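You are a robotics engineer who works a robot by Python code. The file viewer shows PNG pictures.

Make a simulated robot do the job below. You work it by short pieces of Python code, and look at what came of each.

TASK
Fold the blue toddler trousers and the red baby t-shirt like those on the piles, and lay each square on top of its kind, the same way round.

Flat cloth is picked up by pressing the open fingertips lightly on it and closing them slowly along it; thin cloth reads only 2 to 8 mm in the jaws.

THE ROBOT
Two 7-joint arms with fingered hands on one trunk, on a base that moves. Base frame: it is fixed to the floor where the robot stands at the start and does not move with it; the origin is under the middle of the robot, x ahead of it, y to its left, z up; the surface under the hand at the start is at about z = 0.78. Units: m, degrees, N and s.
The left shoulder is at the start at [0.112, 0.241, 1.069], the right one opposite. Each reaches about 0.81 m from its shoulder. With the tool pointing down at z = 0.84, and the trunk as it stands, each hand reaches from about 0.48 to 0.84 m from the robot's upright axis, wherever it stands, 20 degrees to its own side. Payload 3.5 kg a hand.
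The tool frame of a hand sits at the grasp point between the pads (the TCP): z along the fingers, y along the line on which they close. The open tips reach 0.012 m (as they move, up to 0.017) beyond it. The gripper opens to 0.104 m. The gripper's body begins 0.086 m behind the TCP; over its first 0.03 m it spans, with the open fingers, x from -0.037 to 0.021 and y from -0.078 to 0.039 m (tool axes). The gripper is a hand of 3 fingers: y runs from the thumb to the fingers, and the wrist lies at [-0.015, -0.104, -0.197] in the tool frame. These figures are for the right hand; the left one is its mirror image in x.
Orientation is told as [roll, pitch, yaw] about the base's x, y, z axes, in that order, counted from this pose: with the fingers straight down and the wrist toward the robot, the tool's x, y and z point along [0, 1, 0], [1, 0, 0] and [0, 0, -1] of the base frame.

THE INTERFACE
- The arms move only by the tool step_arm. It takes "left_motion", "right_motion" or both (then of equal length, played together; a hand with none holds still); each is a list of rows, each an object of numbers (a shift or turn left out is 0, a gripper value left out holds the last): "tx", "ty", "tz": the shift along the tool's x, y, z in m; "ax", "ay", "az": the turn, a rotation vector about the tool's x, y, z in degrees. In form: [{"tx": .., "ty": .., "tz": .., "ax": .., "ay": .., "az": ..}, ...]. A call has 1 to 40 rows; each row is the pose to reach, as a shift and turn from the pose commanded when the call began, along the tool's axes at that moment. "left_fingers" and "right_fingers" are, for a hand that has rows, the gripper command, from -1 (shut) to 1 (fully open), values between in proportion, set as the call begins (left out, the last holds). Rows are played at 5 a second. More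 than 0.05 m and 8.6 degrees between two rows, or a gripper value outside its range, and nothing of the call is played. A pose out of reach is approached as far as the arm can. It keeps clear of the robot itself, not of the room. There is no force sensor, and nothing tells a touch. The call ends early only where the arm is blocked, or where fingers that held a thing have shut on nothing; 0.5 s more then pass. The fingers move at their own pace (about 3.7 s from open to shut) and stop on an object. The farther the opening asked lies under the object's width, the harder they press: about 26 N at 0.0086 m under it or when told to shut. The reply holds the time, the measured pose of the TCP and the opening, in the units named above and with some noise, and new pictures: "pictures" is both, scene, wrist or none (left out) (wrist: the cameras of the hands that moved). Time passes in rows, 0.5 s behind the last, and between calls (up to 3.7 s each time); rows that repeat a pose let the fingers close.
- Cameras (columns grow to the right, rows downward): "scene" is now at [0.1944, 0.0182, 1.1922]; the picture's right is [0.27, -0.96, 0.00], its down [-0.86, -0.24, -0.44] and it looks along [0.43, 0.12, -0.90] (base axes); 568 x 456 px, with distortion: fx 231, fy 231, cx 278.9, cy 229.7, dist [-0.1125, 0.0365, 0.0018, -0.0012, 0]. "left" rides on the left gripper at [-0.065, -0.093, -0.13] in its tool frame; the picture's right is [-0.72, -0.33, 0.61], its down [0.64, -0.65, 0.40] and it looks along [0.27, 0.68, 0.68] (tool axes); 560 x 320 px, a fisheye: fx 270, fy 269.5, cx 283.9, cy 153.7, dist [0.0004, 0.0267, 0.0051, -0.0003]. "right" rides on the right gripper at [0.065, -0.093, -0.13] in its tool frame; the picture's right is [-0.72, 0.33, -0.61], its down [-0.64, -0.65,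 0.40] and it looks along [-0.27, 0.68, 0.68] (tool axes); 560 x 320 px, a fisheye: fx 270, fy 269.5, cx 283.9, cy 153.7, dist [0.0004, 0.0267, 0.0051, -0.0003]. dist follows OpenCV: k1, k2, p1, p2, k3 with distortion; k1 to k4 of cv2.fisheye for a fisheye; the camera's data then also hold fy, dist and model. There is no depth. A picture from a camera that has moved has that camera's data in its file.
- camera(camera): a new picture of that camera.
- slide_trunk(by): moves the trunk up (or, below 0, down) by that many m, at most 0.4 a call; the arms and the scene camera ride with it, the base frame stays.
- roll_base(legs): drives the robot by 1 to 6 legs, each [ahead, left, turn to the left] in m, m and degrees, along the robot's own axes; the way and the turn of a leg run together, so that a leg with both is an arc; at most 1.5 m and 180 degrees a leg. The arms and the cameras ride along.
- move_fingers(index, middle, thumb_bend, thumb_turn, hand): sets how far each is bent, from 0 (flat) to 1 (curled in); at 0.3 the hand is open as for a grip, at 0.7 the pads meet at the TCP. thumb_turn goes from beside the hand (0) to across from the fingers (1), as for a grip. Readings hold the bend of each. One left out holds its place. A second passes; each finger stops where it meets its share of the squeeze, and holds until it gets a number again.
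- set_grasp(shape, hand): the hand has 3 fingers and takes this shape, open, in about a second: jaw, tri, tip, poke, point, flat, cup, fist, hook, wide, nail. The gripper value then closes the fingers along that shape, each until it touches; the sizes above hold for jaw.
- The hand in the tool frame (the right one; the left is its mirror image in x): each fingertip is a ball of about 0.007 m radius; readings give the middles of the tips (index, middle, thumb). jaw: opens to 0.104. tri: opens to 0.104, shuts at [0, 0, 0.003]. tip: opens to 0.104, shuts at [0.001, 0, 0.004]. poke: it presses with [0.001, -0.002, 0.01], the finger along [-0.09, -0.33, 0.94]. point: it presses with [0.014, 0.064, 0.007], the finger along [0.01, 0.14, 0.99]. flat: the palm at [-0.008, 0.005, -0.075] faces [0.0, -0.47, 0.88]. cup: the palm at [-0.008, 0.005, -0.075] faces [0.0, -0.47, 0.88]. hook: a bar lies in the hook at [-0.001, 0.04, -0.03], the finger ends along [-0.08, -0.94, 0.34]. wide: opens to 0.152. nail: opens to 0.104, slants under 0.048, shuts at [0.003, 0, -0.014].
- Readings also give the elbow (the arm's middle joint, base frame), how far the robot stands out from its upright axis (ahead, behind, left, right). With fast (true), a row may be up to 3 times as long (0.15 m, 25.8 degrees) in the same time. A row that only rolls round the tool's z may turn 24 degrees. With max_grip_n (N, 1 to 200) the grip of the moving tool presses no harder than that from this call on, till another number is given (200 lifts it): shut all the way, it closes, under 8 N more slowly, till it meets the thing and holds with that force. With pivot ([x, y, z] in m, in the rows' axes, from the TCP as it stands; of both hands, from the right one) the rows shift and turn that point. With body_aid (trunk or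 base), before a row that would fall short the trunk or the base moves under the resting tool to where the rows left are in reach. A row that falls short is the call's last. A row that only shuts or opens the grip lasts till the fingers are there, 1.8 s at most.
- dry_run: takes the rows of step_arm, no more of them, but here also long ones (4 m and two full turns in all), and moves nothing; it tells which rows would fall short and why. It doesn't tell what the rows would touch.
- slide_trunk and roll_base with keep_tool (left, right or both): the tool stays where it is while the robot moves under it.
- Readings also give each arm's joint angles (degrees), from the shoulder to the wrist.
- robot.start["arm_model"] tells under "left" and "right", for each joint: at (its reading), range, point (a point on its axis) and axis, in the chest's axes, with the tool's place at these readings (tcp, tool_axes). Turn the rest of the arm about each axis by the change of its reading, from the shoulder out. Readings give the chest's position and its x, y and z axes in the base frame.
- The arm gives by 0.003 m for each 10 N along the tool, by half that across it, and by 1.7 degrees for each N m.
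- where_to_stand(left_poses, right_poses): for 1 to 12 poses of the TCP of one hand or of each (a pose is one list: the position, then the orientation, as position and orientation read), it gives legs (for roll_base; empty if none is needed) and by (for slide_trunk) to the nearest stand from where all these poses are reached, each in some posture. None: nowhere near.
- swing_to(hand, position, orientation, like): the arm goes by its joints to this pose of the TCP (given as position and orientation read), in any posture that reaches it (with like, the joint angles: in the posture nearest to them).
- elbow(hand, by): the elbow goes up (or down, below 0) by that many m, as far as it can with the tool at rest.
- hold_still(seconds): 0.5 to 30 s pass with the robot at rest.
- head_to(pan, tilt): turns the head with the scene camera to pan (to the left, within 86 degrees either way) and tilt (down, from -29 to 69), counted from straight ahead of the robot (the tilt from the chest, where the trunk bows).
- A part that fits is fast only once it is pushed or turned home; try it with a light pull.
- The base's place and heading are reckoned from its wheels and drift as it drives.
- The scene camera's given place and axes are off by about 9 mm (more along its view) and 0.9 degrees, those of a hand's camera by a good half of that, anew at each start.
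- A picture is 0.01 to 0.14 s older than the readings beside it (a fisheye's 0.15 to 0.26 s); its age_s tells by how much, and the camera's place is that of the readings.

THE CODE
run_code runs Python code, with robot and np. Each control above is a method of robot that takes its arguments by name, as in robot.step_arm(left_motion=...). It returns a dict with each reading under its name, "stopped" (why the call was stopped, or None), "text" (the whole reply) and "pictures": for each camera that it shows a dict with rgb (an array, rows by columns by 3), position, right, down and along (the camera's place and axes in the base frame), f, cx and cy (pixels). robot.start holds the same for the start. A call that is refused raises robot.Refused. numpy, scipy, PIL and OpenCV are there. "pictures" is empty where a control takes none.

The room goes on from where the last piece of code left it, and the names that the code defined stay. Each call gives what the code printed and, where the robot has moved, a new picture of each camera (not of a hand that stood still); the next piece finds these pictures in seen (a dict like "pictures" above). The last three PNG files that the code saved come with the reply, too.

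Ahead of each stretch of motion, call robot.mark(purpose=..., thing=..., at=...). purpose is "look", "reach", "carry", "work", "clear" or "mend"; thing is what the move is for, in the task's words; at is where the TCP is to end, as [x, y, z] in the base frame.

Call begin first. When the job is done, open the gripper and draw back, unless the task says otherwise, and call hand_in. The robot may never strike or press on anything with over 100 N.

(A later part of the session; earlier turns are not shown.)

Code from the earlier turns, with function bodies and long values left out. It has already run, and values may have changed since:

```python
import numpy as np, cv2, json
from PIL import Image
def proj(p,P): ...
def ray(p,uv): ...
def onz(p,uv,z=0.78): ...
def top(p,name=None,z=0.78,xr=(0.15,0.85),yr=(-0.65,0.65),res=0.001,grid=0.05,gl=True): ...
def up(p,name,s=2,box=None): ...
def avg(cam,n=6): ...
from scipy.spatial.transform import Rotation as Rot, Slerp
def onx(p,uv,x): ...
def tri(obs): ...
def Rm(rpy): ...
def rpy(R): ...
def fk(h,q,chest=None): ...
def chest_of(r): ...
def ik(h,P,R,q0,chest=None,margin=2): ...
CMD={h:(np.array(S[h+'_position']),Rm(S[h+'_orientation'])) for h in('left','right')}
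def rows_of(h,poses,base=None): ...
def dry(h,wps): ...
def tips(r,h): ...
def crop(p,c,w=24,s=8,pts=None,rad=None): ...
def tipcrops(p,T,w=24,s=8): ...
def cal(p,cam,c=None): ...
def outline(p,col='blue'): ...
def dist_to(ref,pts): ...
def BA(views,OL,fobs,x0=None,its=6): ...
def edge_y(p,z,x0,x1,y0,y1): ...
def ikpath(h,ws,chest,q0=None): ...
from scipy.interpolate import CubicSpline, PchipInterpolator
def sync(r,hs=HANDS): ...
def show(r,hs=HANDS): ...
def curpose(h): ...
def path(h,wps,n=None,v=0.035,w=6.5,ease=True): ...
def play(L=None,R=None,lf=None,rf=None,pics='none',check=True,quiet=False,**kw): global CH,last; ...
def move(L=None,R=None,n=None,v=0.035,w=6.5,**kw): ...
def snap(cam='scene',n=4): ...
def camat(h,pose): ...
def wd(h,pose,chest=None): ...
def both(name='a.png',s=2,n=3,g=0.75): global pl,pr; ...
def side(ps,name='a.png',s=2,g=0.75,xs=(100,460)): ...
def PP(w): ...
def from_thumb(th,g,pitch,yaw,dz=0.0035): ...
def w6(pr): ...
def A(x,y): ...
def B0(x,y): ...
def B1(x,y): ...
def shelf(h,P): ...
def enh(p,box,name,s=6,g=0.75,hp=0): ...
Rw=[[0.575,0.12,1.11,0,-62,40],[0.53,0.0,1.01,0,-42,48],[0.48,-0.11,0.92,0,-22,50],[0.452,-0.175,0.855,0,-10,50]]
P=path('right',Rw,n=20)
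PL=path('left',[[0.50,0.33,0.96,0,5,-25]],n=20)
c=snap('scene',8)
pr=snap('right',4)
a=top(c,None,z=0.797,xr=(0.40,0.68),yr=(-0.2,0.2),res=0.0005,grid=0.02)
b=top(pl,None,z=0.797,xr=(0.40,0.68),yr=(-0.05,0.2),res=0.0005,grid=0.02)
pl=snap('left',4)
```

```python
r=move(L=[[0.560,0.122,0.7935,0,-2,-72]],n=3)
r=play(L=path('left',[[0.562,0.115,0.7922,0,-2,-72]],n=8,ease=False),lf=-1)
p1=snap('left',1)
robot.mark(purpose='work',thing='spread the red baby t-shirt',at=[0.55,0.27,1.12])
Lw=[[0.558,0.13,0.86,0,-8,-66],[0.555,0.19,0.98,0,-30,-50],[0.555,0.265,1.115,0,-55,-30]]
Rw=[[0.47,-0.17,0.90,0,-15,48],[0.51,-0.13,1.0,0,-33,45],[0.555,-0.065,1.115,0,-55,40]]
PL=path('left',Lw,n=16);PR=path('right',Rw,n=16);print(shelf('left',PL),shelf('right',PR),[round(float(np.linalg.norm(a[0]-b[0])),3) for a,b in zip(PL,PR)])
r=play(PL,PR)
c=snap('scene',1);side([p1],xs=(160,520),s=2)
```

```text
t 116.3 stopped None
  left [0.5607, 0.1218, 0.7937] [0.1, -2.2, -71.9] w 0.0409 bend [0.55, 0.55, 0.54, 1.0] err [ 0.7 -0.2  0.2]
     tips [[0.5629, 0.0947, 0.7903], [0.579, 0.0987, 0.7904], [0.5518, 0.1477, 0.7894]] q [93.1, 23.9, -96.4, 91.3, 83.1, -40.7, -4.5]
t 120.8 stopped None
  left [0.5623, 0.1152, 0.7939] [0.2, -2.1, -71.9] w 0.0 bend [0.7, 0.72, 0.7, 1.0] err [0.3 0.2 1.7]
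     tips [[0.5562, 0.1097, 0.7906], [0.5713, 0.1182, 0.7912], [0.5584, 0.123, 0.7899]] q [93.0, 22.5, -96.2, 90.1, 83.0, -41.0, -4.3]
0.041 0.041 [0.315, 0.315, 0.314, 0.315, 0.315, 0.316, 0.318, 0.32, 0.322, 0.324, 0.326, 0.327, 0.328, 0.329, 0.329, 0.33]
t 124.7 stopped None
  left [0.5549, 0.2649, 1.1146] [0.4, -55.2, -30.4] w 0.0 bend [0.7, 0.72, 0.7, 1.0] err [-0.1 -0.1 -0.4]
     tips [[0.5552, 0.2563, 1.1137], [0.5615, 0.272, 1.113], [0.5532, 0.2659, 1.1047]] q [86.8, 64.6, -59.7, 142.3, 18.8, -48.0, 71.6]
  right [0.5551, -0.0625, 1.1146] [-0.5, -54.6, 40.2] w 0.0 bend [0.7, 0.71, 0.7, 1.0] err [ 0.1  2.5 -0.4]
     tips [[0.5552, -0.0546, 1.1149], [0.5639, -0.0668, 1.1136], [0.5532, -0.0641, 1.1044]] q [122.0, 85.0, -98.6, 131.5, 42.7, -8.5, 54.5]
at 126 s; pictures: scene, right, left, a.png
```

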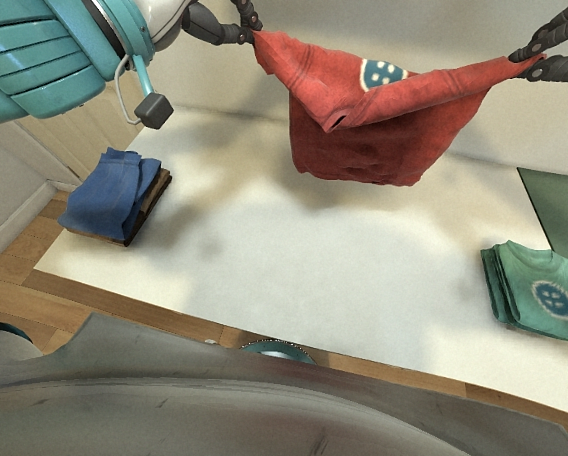

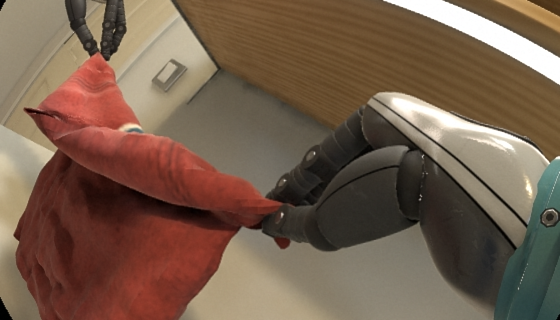

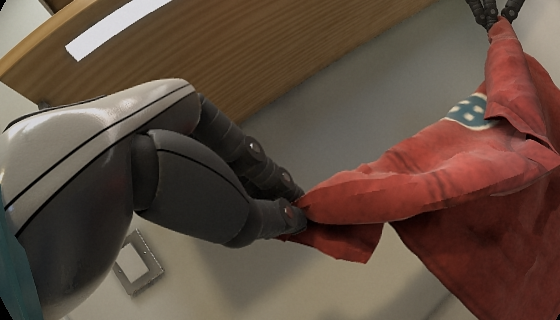

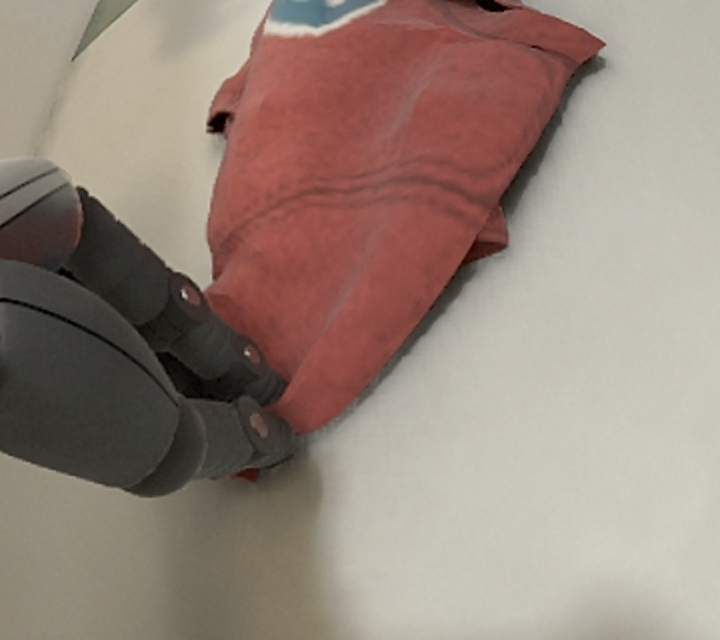

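```python
c=snap('scene',6);enh(c,(230,0,568,230),'a.png',4,hp=0.7)
print(onx(c,[(296,172),(412,186),(380,60),(326,131)],0.555).round(3))
print(curpose('left').round(3),curpose('right').round(3))
def line(cx,cy,z,az,half=0.168):
    d=np.array([np.cos(np.radians(az)),np.sin(np.radians(az)),0])*half
    return np.array([cx,cy,z])+d,np.array([cx,cy,z])-d
plan=[(0.555,0.06,1.11,115,(-52,-30),(-58,45)),(0.55,0.0,1.10,145,(-45,-35),(-60,50)),(0.55,-0.02,1.08,172,(-35,-40),(-58,52)),
      (0.55,0.05,1.01,178,(-25,-35),(-50,55)),(0.55,0.15,0.92,180,(-10,-10),(-42,58)),(0.55,0.24,0.85,180,(0,20),(-35,60)),(0.55,0.28,0.815,180,(0,35),(-30,62))]
Lw=[];Rw=[]
for cx,cy,z,az,lo,ro in plan:
    a,b=line(cx,cy,z,az);Lw.append(list(a)+[0,lo[0],lo[1]]);Rw.append(list(b)+[0,ro[0],ro[1]])
    print(np.round(Lw[-1],2),wd('left',Lw[-1]),np.round(Rw[-1],2),wd('right',Rw[-1]))
print(robot.dry_run(left_motion=rows_of('left',[PP(w) for w in Lw]),right_motion=rows_of('right',[PP(w) for w in Rw]))['text'])
```

```text
[[ 0.555  0.186  0.859]
 [ 0.555 -0.053  0.88 ]
 [ 0.555  0.094  1.093]
 [ 0.555  0.142  0.972]]
[  0.555   0.265   1.115   0.    -55.    -30.   ] [  0.555  -0.065   1.115   0.    -55.     40.   ]
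[  0.48   0.21   1.11   0.   -52.   -30.  ] 0.184 [  0.63  -0.09   1.11   0.   -58.    45.  ] 0.384
[  0.41   0.1    1.1    0.   -45.   -35.  ] 0.202 [  0.69  -0.1    1.1    0.   -60.    50.  ] 0.459
[  0.38   0.     1.08   0.   -35.   -40.  ] 0.277 [ 7.20e-01 -4.00e-02  1.08e+00  0.00e+00 -5.80e+01  5.20e+01] 0.477
[  0.38   0.06   1.01   0.   -25.   -35.  ] 0.245 [ 7.20e-01  4.00e-02  1.01e+00  0.00e+00 -5.00e+01  5.50e+01] 0.477
[  0.38   0.15   0.92   0.   -10.   -10.  ] 0.226 [  0.72   0.15   0.92   0.   -42.    58.  ] 0.502
[ 0.38  0.24  0.85  0.    0.   20.  ] 0.224 [  0.72   0.24   0.85   0.   -35.    60.  ] 0.544
[ 0.38  0.28  0.82  0.    0.   35.  ] 0.231 [  0.72   0.28   0.82   0.   -30.    62.  ] 0.574
left hand would fall short: row 1, 2, 3, 4, 5, 6, 7 (row 1: joint 4 at its end (1 is at the shoulder); short by 0.078 m and 3.0 degrees; the last pose is in reach with the trunk moved by 0.05 m; with body_aid the robot looks for a place from which the rows are in reach)
left fingertips at the last pose, as now bent (base frame): [[0.388, 0.275, 0.811], [0.376, 0.288, 0.812], [0.375, 0.274, 0.811]]
right fingertips at the last pose, as now bent (base frame): [[0.716, 0.287, 0.811], [0.729, 0.279, 0.811], [0.716, 0.275, 0.805]]
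at 127 s; pictures: scene, a.png
```

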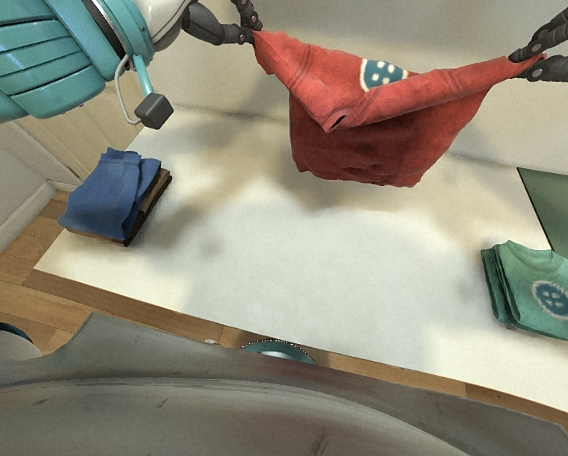

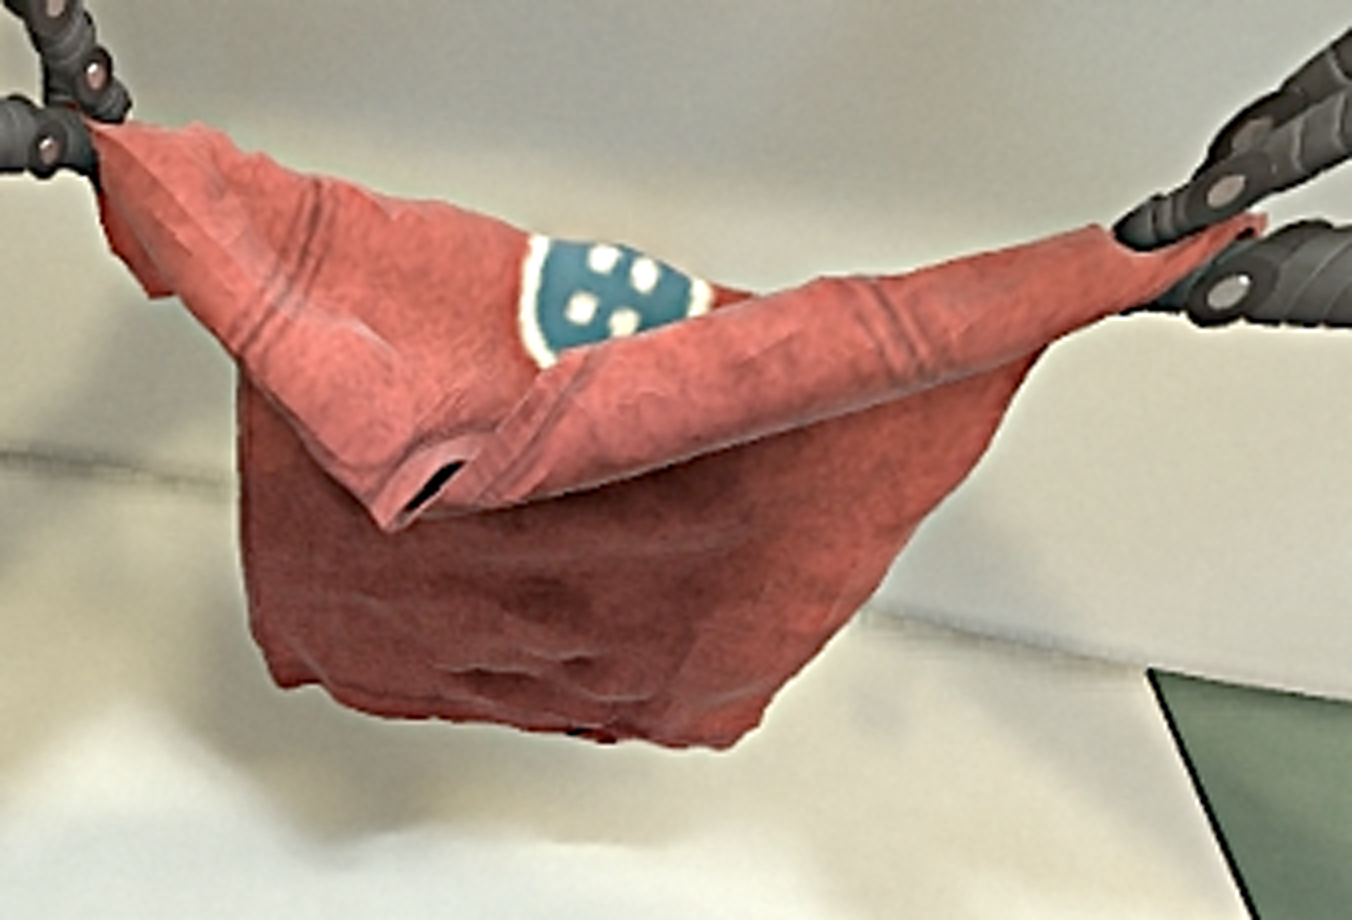

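```python
plan=[(0.565,0.03,1.095,108,(-42,-32),(-55,38)),(0.565,-0.06,1.07,138,(-28,-32),(-52,38)),(0.555,-0.125,1.055,170,(-15,-28),(-48,42)),
      (0.55,-0.10,1.005,178,(-8,-18),(-40,48)),(0.55,-0.02,0.93,180,(2,5),(-28,55)),(0.55,0.06,0.865,180,(10,35),(-12,60)),(0.55,0.115,0.82,180,(12,55),(0,62))]
Lw=[];Rw=[]
for cx,cy,z,az,lo,ro in plan:
    a,b=line(cx,cy,z,az);Lw.append(list(a)+[0,lo[0],lo[1]]);Rw.append(list(b)+[0,ro[0],ro[1]])
    print(np.round(Lw[-1],2).tolist(),wd('left',Lw[-1]),np.round(Rw[-1],2).tolist(),wd('right',Rw[-1]))
def paths2(Lw,Rw,n,seg=None,ease=True):
    WL=np.array([curpose('left')]+[list(w) for w in Lw],float);WR=np.array([curpose('right')]+[list(w) for w in Rw],float)
    d=np.maximum(np.linalg.norm(np.diff(WL[:,:3],axis=0),axis=1),np.linalg.norm(np.diff(WR[:,:3],axis=0),axis=1))+1e-4
    if seg is not None: d=np.array(seg,float)
    s=np.r_[0,np.cumsum(d)];u=np.arange(1,n+1)/n
    if ease: u=u-0.6*np.sin(2*np.pi*u)/(2*np.pi)
    return [[PP(x) for x in PchipInterpolator(s,W)(u*s[-1])] for W in (WL,WR)]
PL,PR=paths2(Lw,Rw,40)
print(shelf('left',PL),shelf('right',PR),min(wd('left',w6(p)) for p in PL))
print(robot.dry_run(left_motion=rows_of('left',PL),right_motion=rows_of('right',PR))['text'])
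```

```text
[0.51, 0.19, 1.1, 0.0, -42.0, -32.0] 0.235 [0.62, -0.13, 1.1, 0.0, -55.0, 38.0] 0.367
[0.44, 0.05, 1.07, 0.0, -28.0, -32.0] 0.288 [0.69, -0.17, 1.07, 0.0, -52.0, 38.0] 0.451
[0.39, -0.1, 1.06, 0.0, -15.0, -28.0] 0.432 [0.72, -0.15, 1.06, 0.0, -48.0, 42.0] 0.486
[0.38, -0.09, 1.0, 0.0, -8.0, -18.0] 0.45 [0.72, -0.11, 1.0, 0.0, -40.0, 48.0] 0.489
[0.38, -0.02, 0.93, 0.0, 2.0, 5.0] 0.424 [0.72, -0.02, 0.93, 0.0, -28.0, 55.0] 0.5
[0.38, 0.06, 0.86, 0.0, 10.0, 35.0] 0.395 [0.72, 0.06, 0.86, 0.0, -12.0, 60.0] 0.531
[0.38, 0.12, 0.82, 0.0, 12.0, 55.0] 0.373 [0.72, 0.12, 0.82, 0.0, 0.0, 62.0] 0.568
0.042 0.035 0.234
left hand would fall short: row 23, 24, 25, 26 (row 23: joint 2 at its end (1 is at the shoulder); short by 0.02 m and 5.0 degrees; another posture of the arm reaches the last pose; with body_aid the robot looks for a place from which the rows are in reach)
left fingertips at the last pose, as now bent (base frame): [[0.389, 0.111, 0.815], [0.374, 0.12, 0.817], [0.377, 0.107, 0.817]]
right fingertips at the last pose, as now bent (base frame): [[0.715, 0.121, 0.815], [0.727, 0.113, 0.815], [0.714, 0.107, 0.815]]
at 127 s; pictures: scene
```

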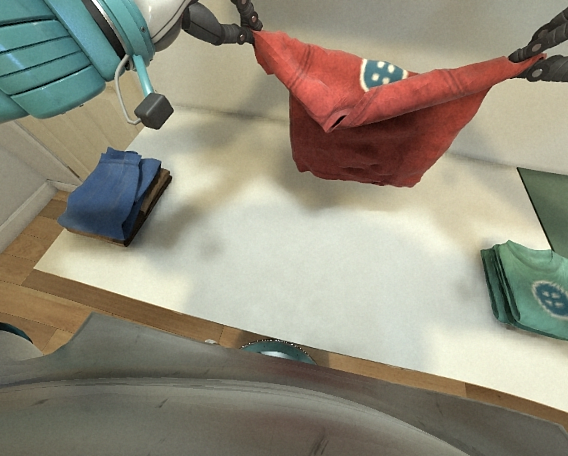

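```python
plan=[(0.57,0.025,1.095,108,(-42,-34),(-55,38)),(0.565,-0.055,1.07,138,(-30,-40),(-52,38)),(0.555,-0.115,1.05,172,(-20,-42),(-48,42)),
      (0.55,-0.09,1.005,179,(-14,-35),(-40,48)),(0.55,-0.01,0.93,180,(-3,-12),(-28,55)),(0.55,0.07,0.865,180,(8,22),(-12,60)),(0.55,0.12,0.82,180,(10,50),(-2,62))]
Lw=[];Rw=[]
for cx,cy,z,az,lo,ro in plan:
    a,b=line(cx,cy,z,az);Lw.append(list(a)+[0,lo[0],lo[1]]);Rw.append(list(b)+[0,ro[0],ro[1]])
PL,PR=paths2(Lw,Rw,40)
t=robot.dry_run(left_motion=rows_of('left',PL),right_motion=rows_of('right',PR))['text'];print(t)
if 'short' not in t:
    robot.mark(purpose='work',thing='lay the red baby t-shirt out flat, back up',at=[0.718,0.12,0.82])
    PL,PR=paths2(Lw[:3],Rw[:3],20)
    r=play(PL,PR)
    c=snap('scene',1);up(c,'a.png',2)
```

```text
every row is in reach
left fingertips at the last pose, as now bent (base frame): [[0.388, 0.116, 0.815], [0.374, 0.125, 0.817], [0.376, 0.112, 0.817]]
right fingertips at the last pose, as now bent (base frame): [[0.715, 0.126, 0.815], [0.728, 0.118, 0.815], [0.714, 0.113, 0.814]]
t 131.1 stopped None
  left [0.3887, -0.0921, 1.0494] [0.1, -20.2, -41.9] w 0.0 bend [0.7, 0.72, 0.7, 1.0] err [ 0.1 -0.5 -0.6]
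     tips [[0.3862, -0.0997, 1.0461], [0.3957, -0.0856, 1.0468], [0.3832, -0.0872, 1.0424]] q [127.1, -13.5, -83.3, 106.6, 55.0, -77.2, 88.5]
  right [0.7213, -0.1369, 1.0501] [-0.1, -48.2, 42.0] w 0.0 bend [0.7, 0.71, 0.7, 1.0] err [-0.1  1.5  0.1]
     tips [[0.7211, -0.129, 1.0499], [0.7302, -0.1409, 1.0486], [0.719, -0.1392, 1.0405]] q [127.4, 58.6, -125.3, 80.8, 28.3, 25.8, 72.7]
at 132 s; pictures: scene, right, left, a.png
```

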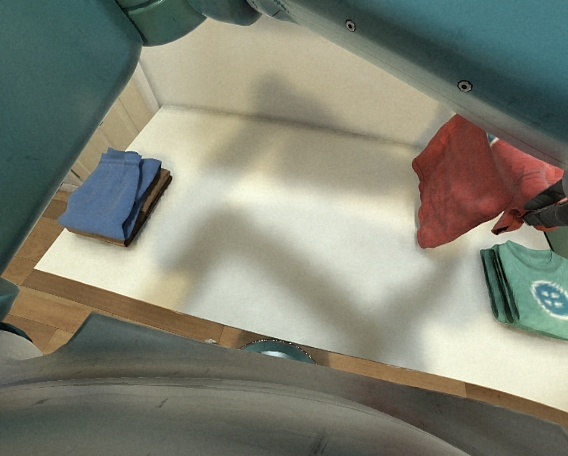

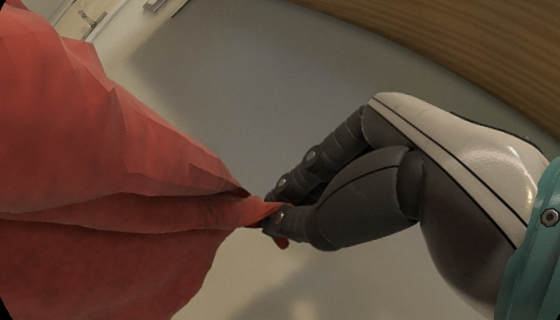

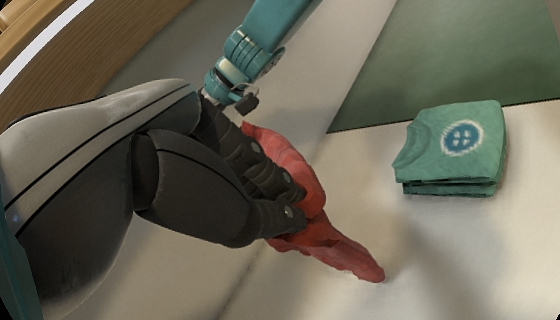

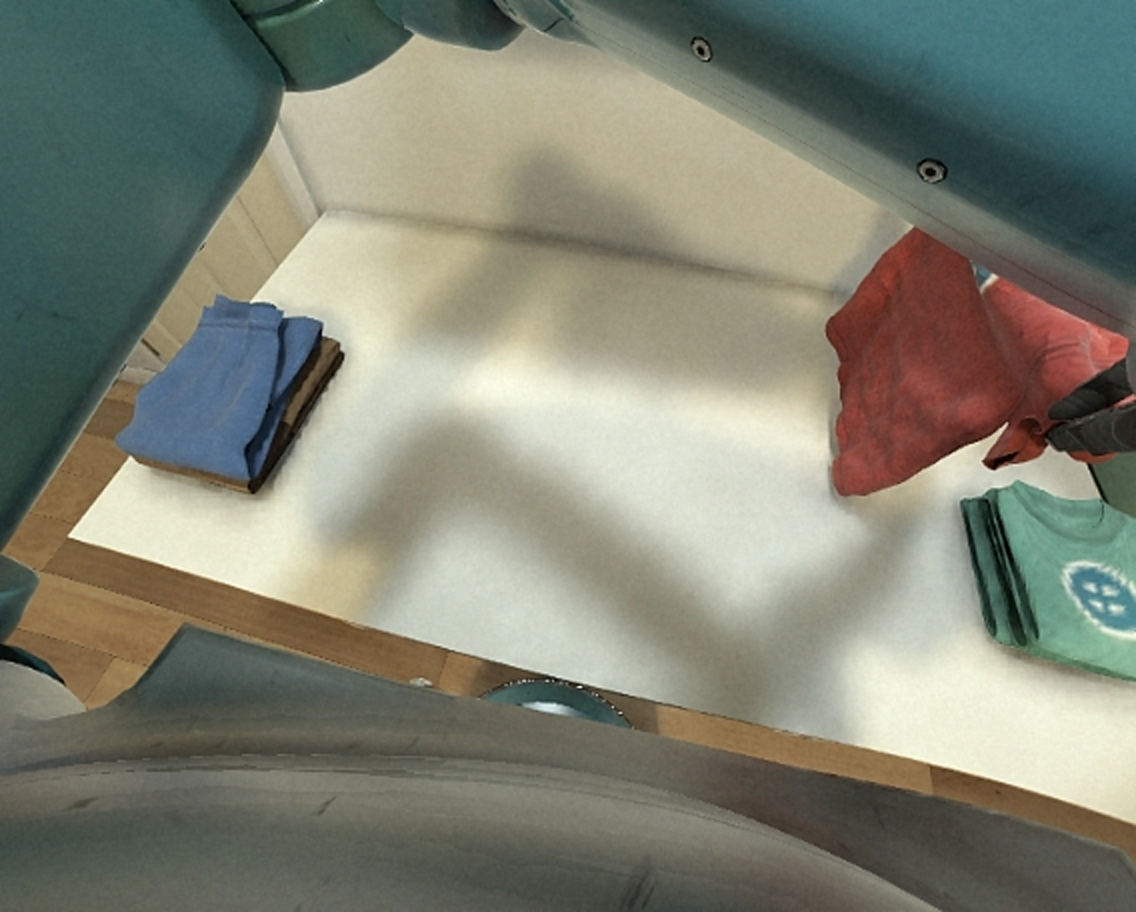

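```python
pg=snap('left',16);enh(pg,(385,92,520,208),'b.png',9,hp=0.7)
plan=[(0.553,-0.075,1.015,178,(-15,-36),(-42,47)),(0.55,0.015,0.935,180,(-3,-10),(-28,55)),(0.55,0.09,0.868,180,(8,24),(-14,60)),(0.548,0.14,0.822,180,(10,52),(-6,62))]
Lw=[];Rw=[]
for cx,cy,z,az,lo,ro in plan:
    a,b=line(cx,cy,z,az,0.169);Lw.append(list(a)+[0,lo[0],lo[1]]);Rw.append(list(b)+[0,ro[0],ro[1]])
PL,PR=paths2(Lw,Rw,22)
r=play(PL,PR)
c=snap('scene',3);up(c,'a.png',2)
pl=snap('left',3);pr=snap('right',3)
Image.fromarray(cv2.resize((255*(np.vstack([pl['rgb'],pr['rgb']])/255.)**0.7).astype(np.uint8),None,fx=2,fy=2,interpolation=cv2.INTER_CUBIC)).save('c.png')
```

```text
Traceback (most recent call last):
  File "code61", line 8, in <module>
    r=play(PL,PR)
  File "code13", line 34, in play
    r=robot.step_arm(pictures=pics,**a);last=r;CH=chest_of(r)
Refused: row 14 steps farther than a row can; nothing moved
at 132 s; pictures: scene, b.png
```

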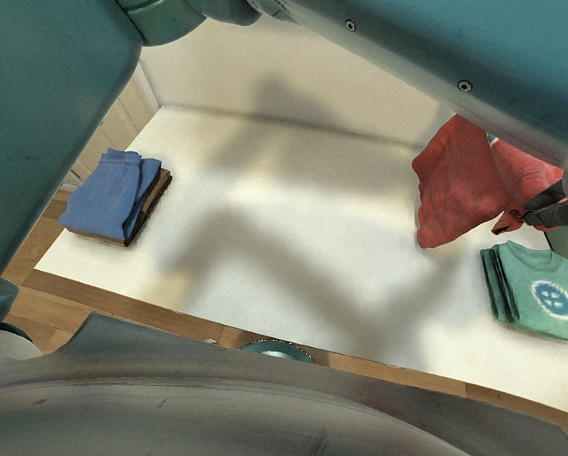

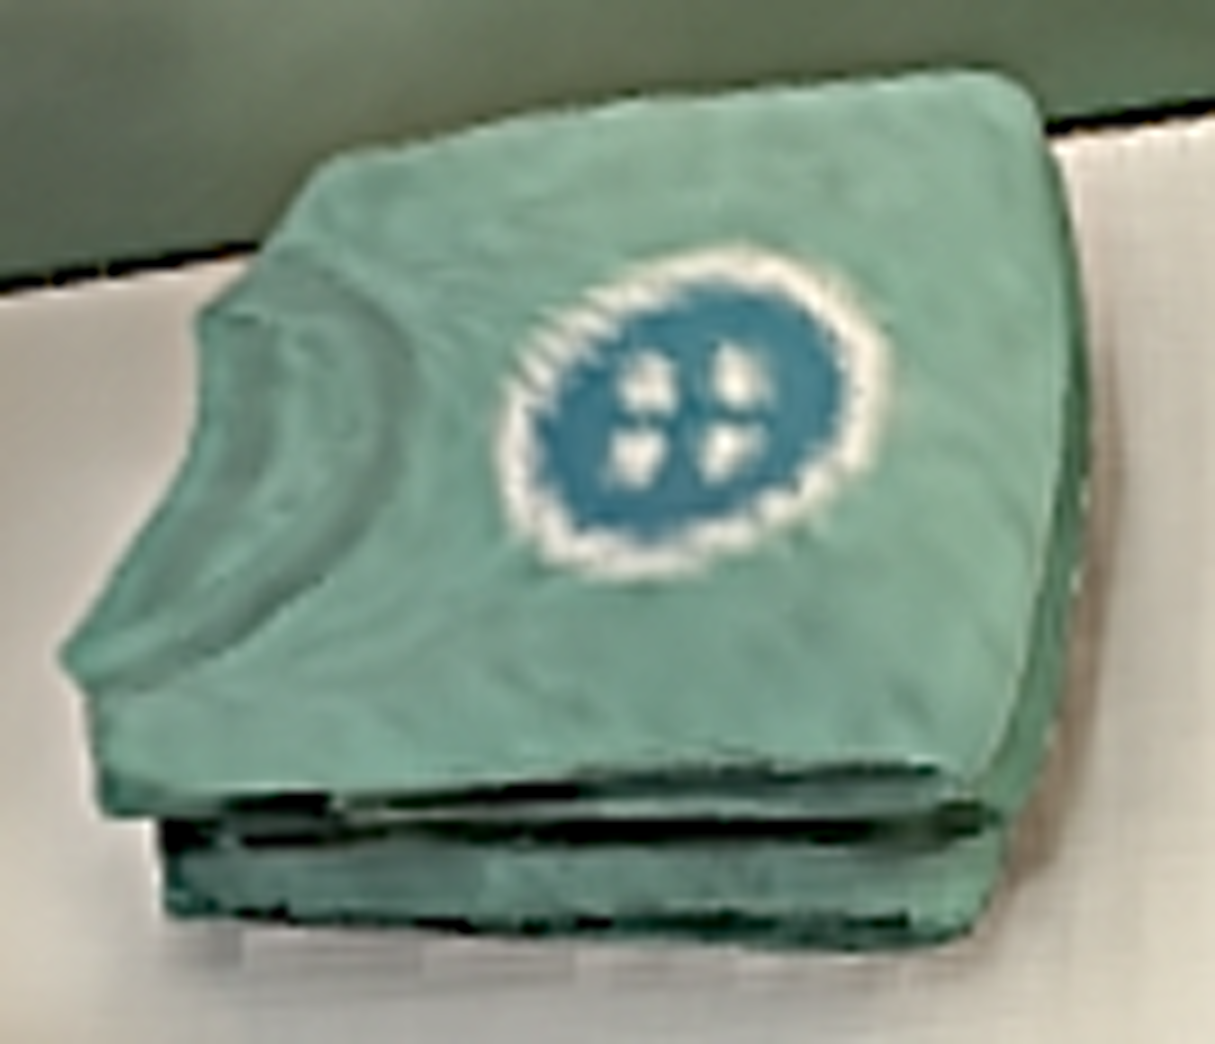

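```python
def maxstep(h,P):
    Q=[CMD[h]]+list(P)
    return round(max(np.linalg.norm(b[0]-a[0]) for a,b in zip(Q,Q[1:])),3),round(max(np.degrees(Rot.from_matrix(b[1]@a[1].T).magnitude()) for a,b in zip(Q,Q[1:])),1)
PL,PR=paths2(Lw,Rw,24,seg=[0.06,0.125,0.125,0.095]);print(maxstep('left',PL),maxstep('right',PR))
r=play(PL,PR)
c=snap('scene',3);up(c,'a.png',2)
def wr2(name='c.png',n=3):
    global pl,pr
    pl=snap('left',n);pr=snap('right',n)
    Image.fromarray(cv2.resize((255*(np.vstack([pl['rgb'],pr['rgb']])/255.)**0.7).astype(np.uint8),None,fx=2,fy=2,interpolation=cv2.INTER_CUBIC)).save(name)
wr2()
```

```text
(np.float64(0.025), np.float64(7.7)) (np.float64(0.025), np.float64(3.4))
t 137.3 stopped None
  left [0.3792, 0.14, 0.8215] [-0.1, 9.9, 52.0] w 0.0 bend [0.7, 0.72, 0.7, 1.0] err [ 0.2 -0.  -0.5]
     tips [[0.3857, 0.1364, 0.817], [0.3702, 0.1445, 0.8184], [0.3746, 0.1339, 0.8183]] q [104.0, -1.4, -102.9, 117.5, 80.6, -104.9, 171.3]
  right [0.7178, 0.1404, 0.8209] [-0.1, -5.7, 61.7] w 0.0 bend [0.7, 0.71, 0.7, 1.0] err [ 0.8  0.4 -1.1]
     tips [[0.7143, 0.1465, 0.8172], [0.7265, 0.1378, 0.8172], [0.7138, 0.1325, 0.816]] q [106.8, 3.0, -128.8, 42.4, -21.0, 35.0, 125.9]
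at 137 s; pictures: scene, right, left, a.png, c.png
```

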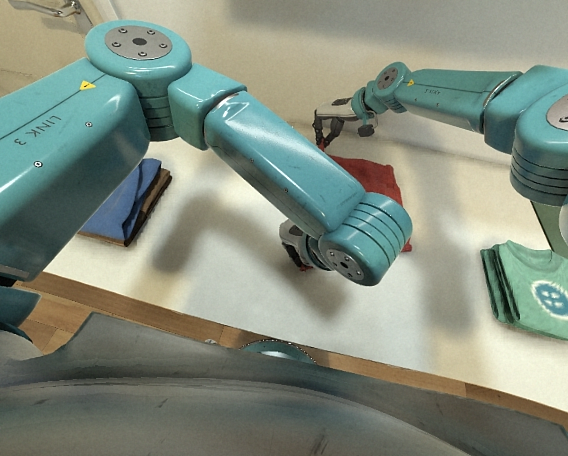

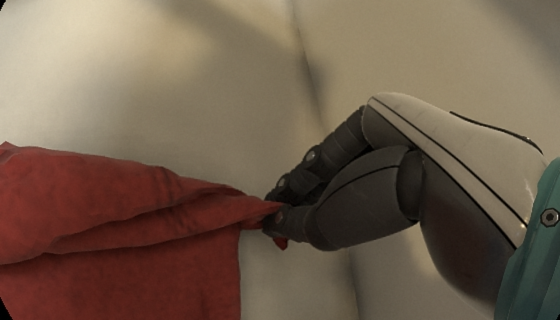

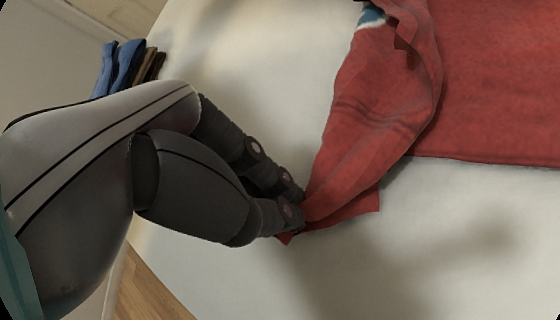

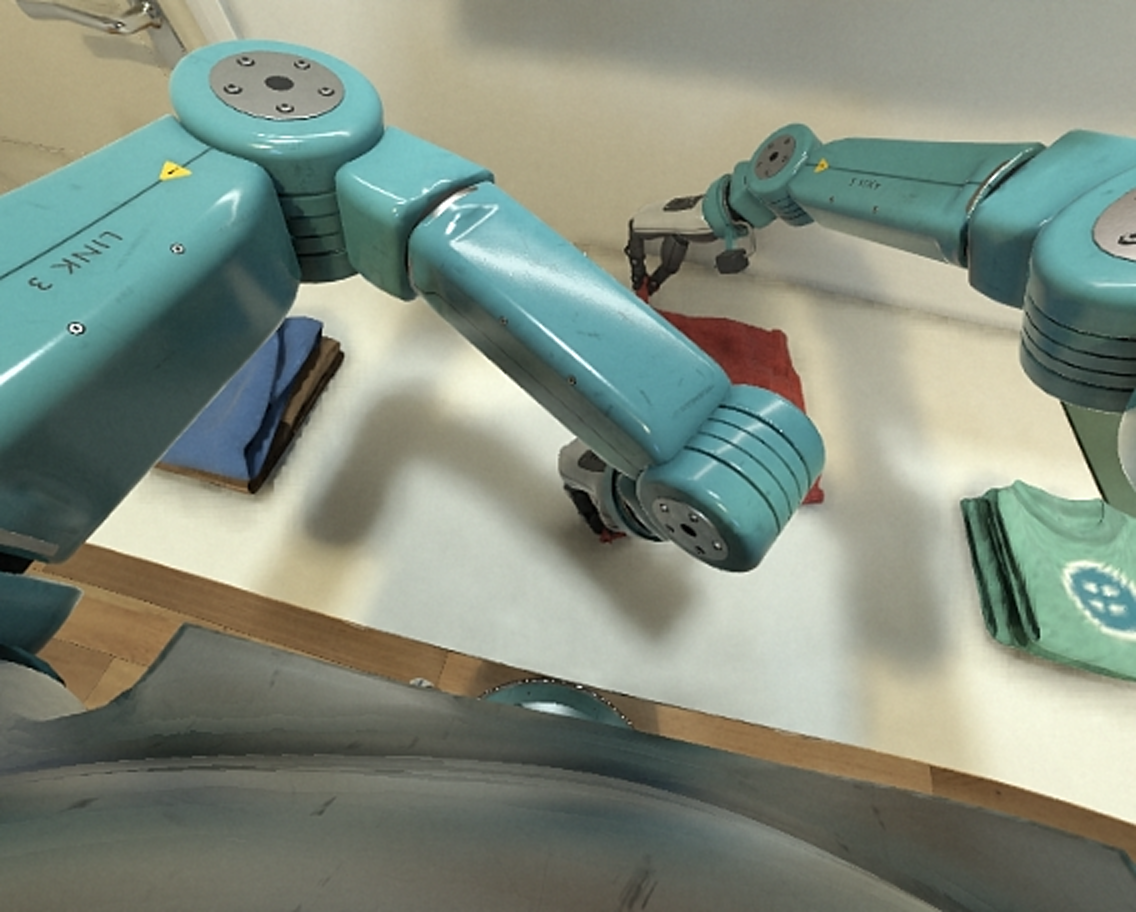

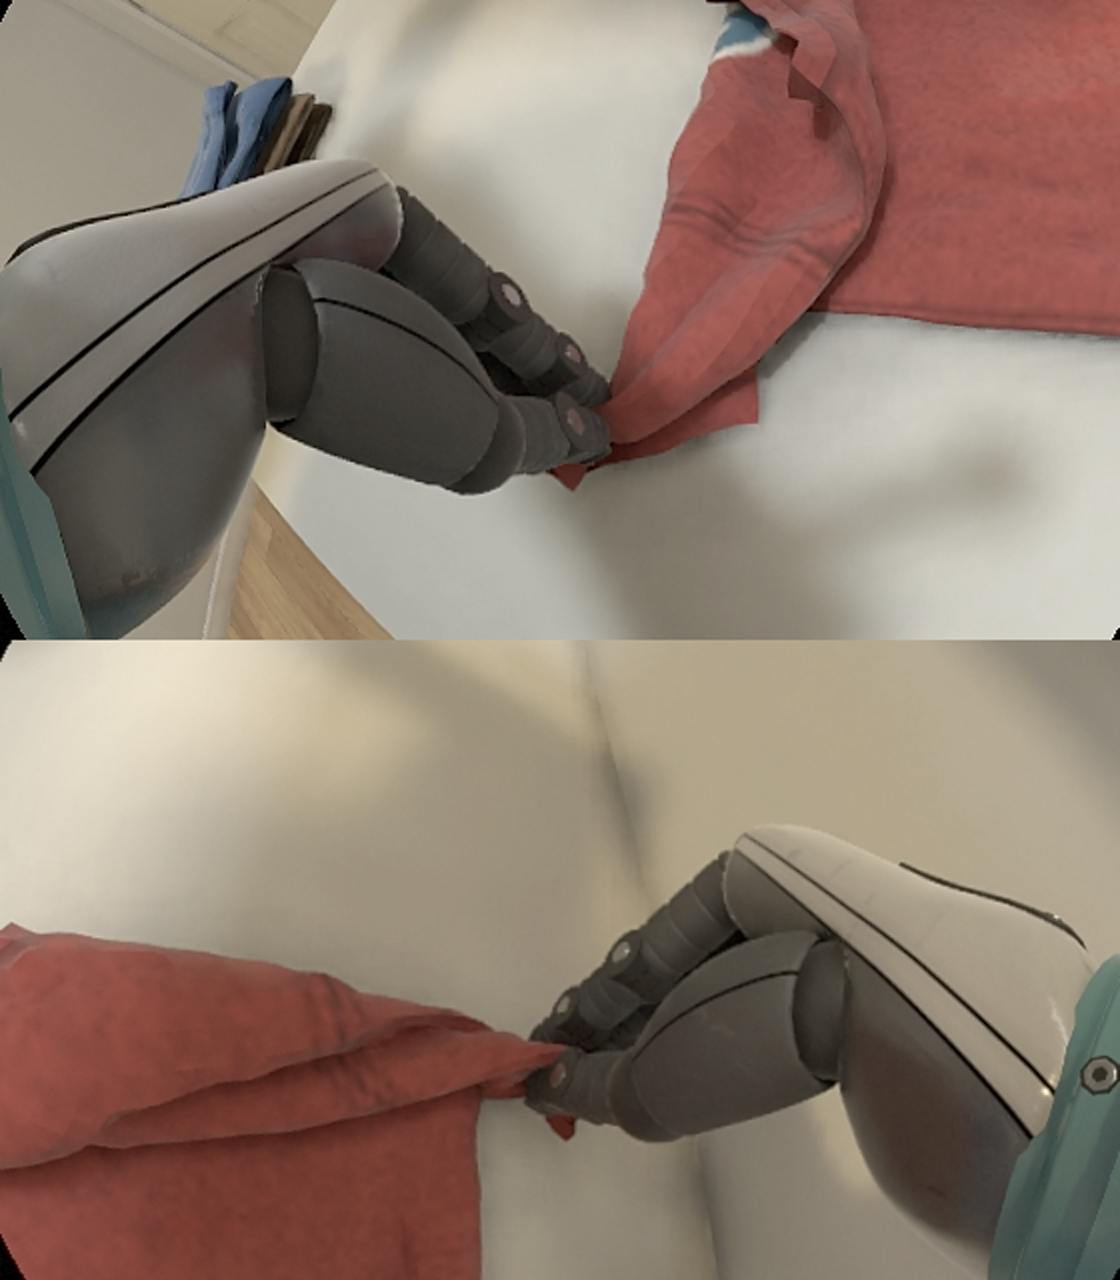

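```python
robot.mark(purpose='clear',thing='red baby t-shirt',at=[0.70,0.165,0.81])
r=move(L=[[0.377,0.168,0.808,0,8,52]],R=[[0.714,0.160,0.808,0,-8,64]],n=7,lf=-0.22,rf=-0.22)
r=move(L=[[0.385,0.19,0.86,0,6,45],[0.47,0.27,0.92,0,5,-20]],R=[[0.70,0.15,0.86,0,-10,62],[0.60,-0.02,0.93,0,-5,55]],w=8)
c=snap('scene',6);top(c,'a.png',z=0.795,xr=(0.30,0.80),yr=(-0.2,0.32),res=0.0005)
wr2()
```

```text
t 139.5 stopped None
  left [0.3771, 0.1678, 0.8077] [0.1, 7.8, 52.0] w 0.0392 bend [0.54, 0.55, 0.55, 1.0] err [ 0.1 -0.2 -0.3]
     tips [[0.399, 0.1859, 0.7999], [0.3844, 0.1954, 0.7998], [0.3595, 0.1446, 0.8092]] q [99.8, 2.3, -103.8, 121.8, 76.0, -109.0, 172.5]
  right [0.7149, 0.16, 0.807] [-0.1, -7.8, 63.8] w 0.0422 bend [0.54, 0.54, 0.54, 1.0] err [ 0.9  0.  -1. ]
     tips [[0.7218, 0.1881, 0.8071], [0.7376, 0.1802, 0.8069], [0.7026, 0.1364, 0.8001]] q [102.2, 1.8, -122.5, 39.2, -25.6, 35.3, 123.7]
t 142.6 stopped None
  left [0.4701, 0.27, 0.9198] [0.2, 5.1, -20.1] w 0.0392 bend [0.54, 0.55, 0.55, 1.0] err [ 0.1  0.  -0.2]
     tips [[0.4943, 0.2547, 0.9133], [0.4989, 0.2714, 0.9131], [0.4426, 0.2796, 0.9199]] q [123.8, 47.7, -105.1, 135.9, 69.0, -69.3, 73.7]
  right [0.5998, -0.0191, 0.9293] [-0.1, -4.9, 54.8] w 0.0422 bend [0.54, 0.54, 0.54, 1.0] err [-0.2  0.9 -0.7]
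     tips [[0.611, 0.0075, 0.928], [0.6253, -0.0027, 0.9278], [0.5838, -0.0408, 0.9238]] q [145.3, 36.0, -147.3, 101.6, -28.9, 20.8, 140.4]
at 143 s; pictures: scene, right, left, a.png, c.png
```

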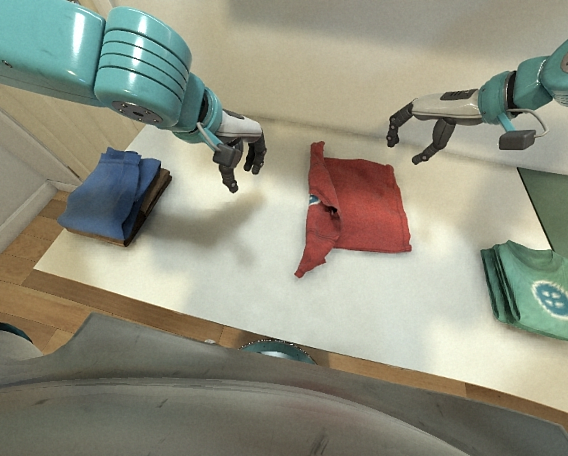

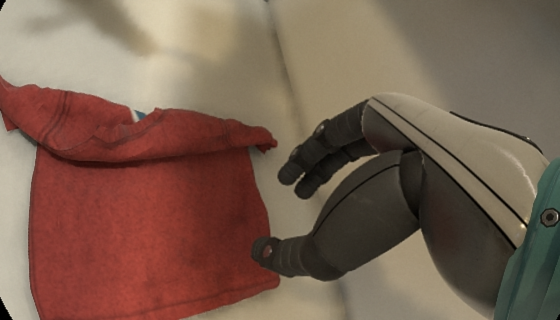

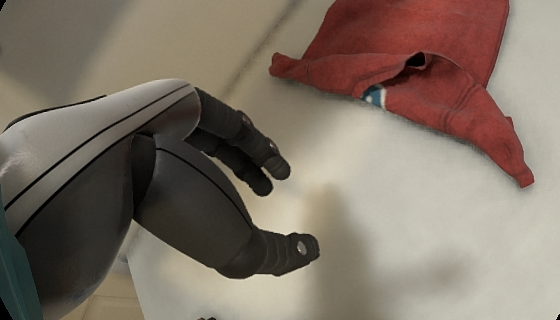

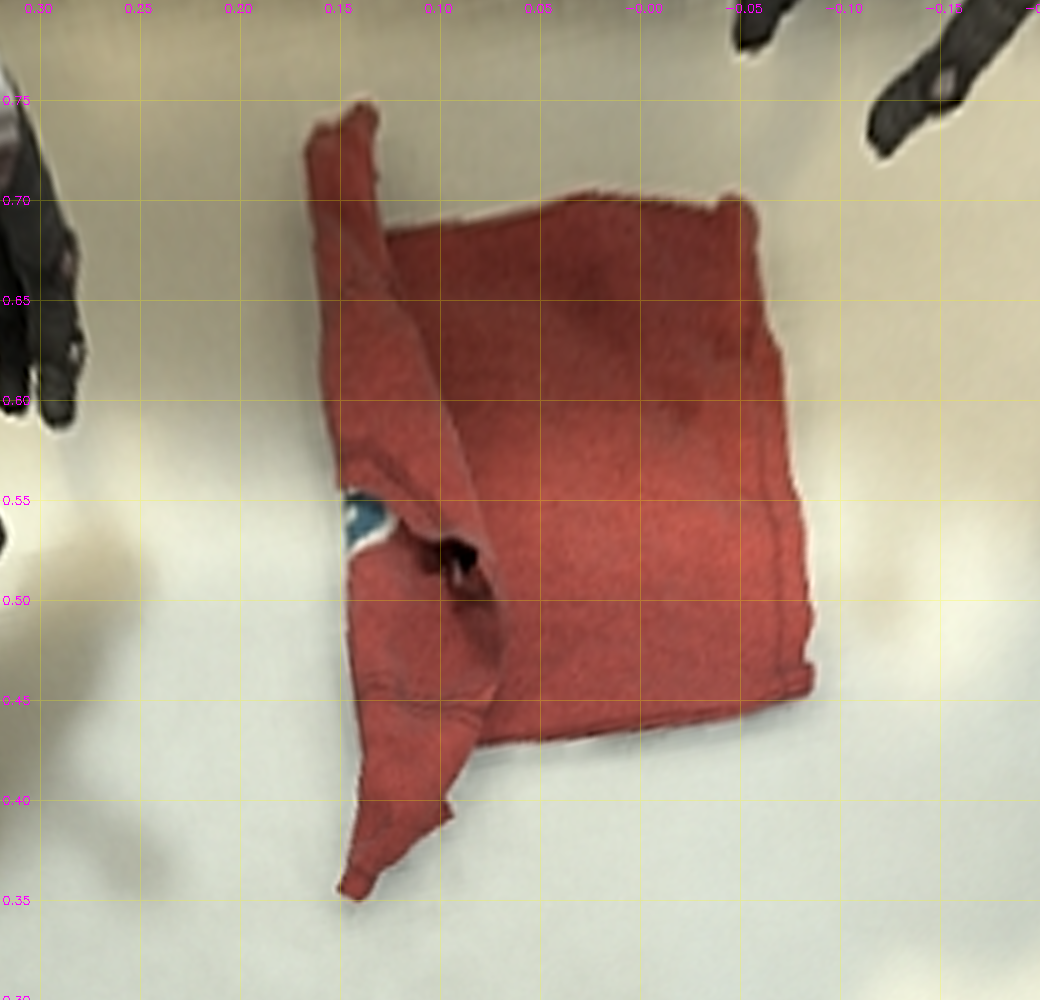

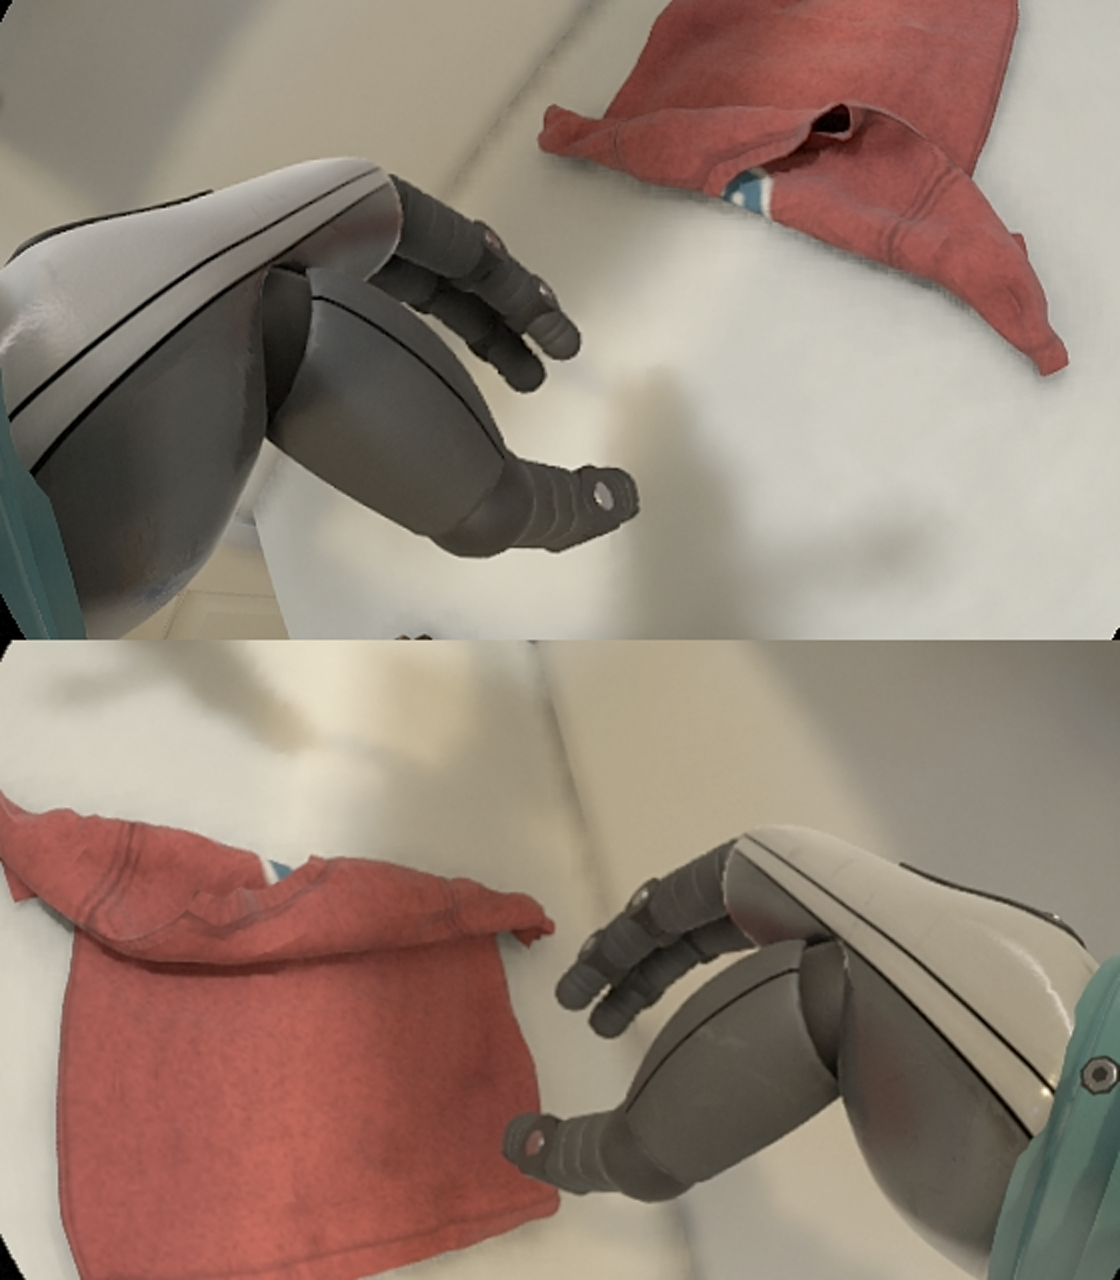

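```python
wr2('c.png',10)
a=enh(pl,(310,30,500,140),None,6,0.65,1.0);b=enh(pr,(20,80,210,190),None,6,0.65,1.0)
Image.fromarray(np.vstack([a,b])).save('a.png')
enh(c,(285,135,365,285),'b.png',7,0.8,1.0)
Image.fromarray(np.vstack([np.hstack([top(p,None,z=z,xr=(0.44,0.64),yr=(0.04,0.2),res=0.0004,grid=0.02) for p in (c,pl,pr)]) for z in (0.805,0.825)])).save('c.png')
```

```text
at 143 s; pictures: a.png, b.png, c.png
```

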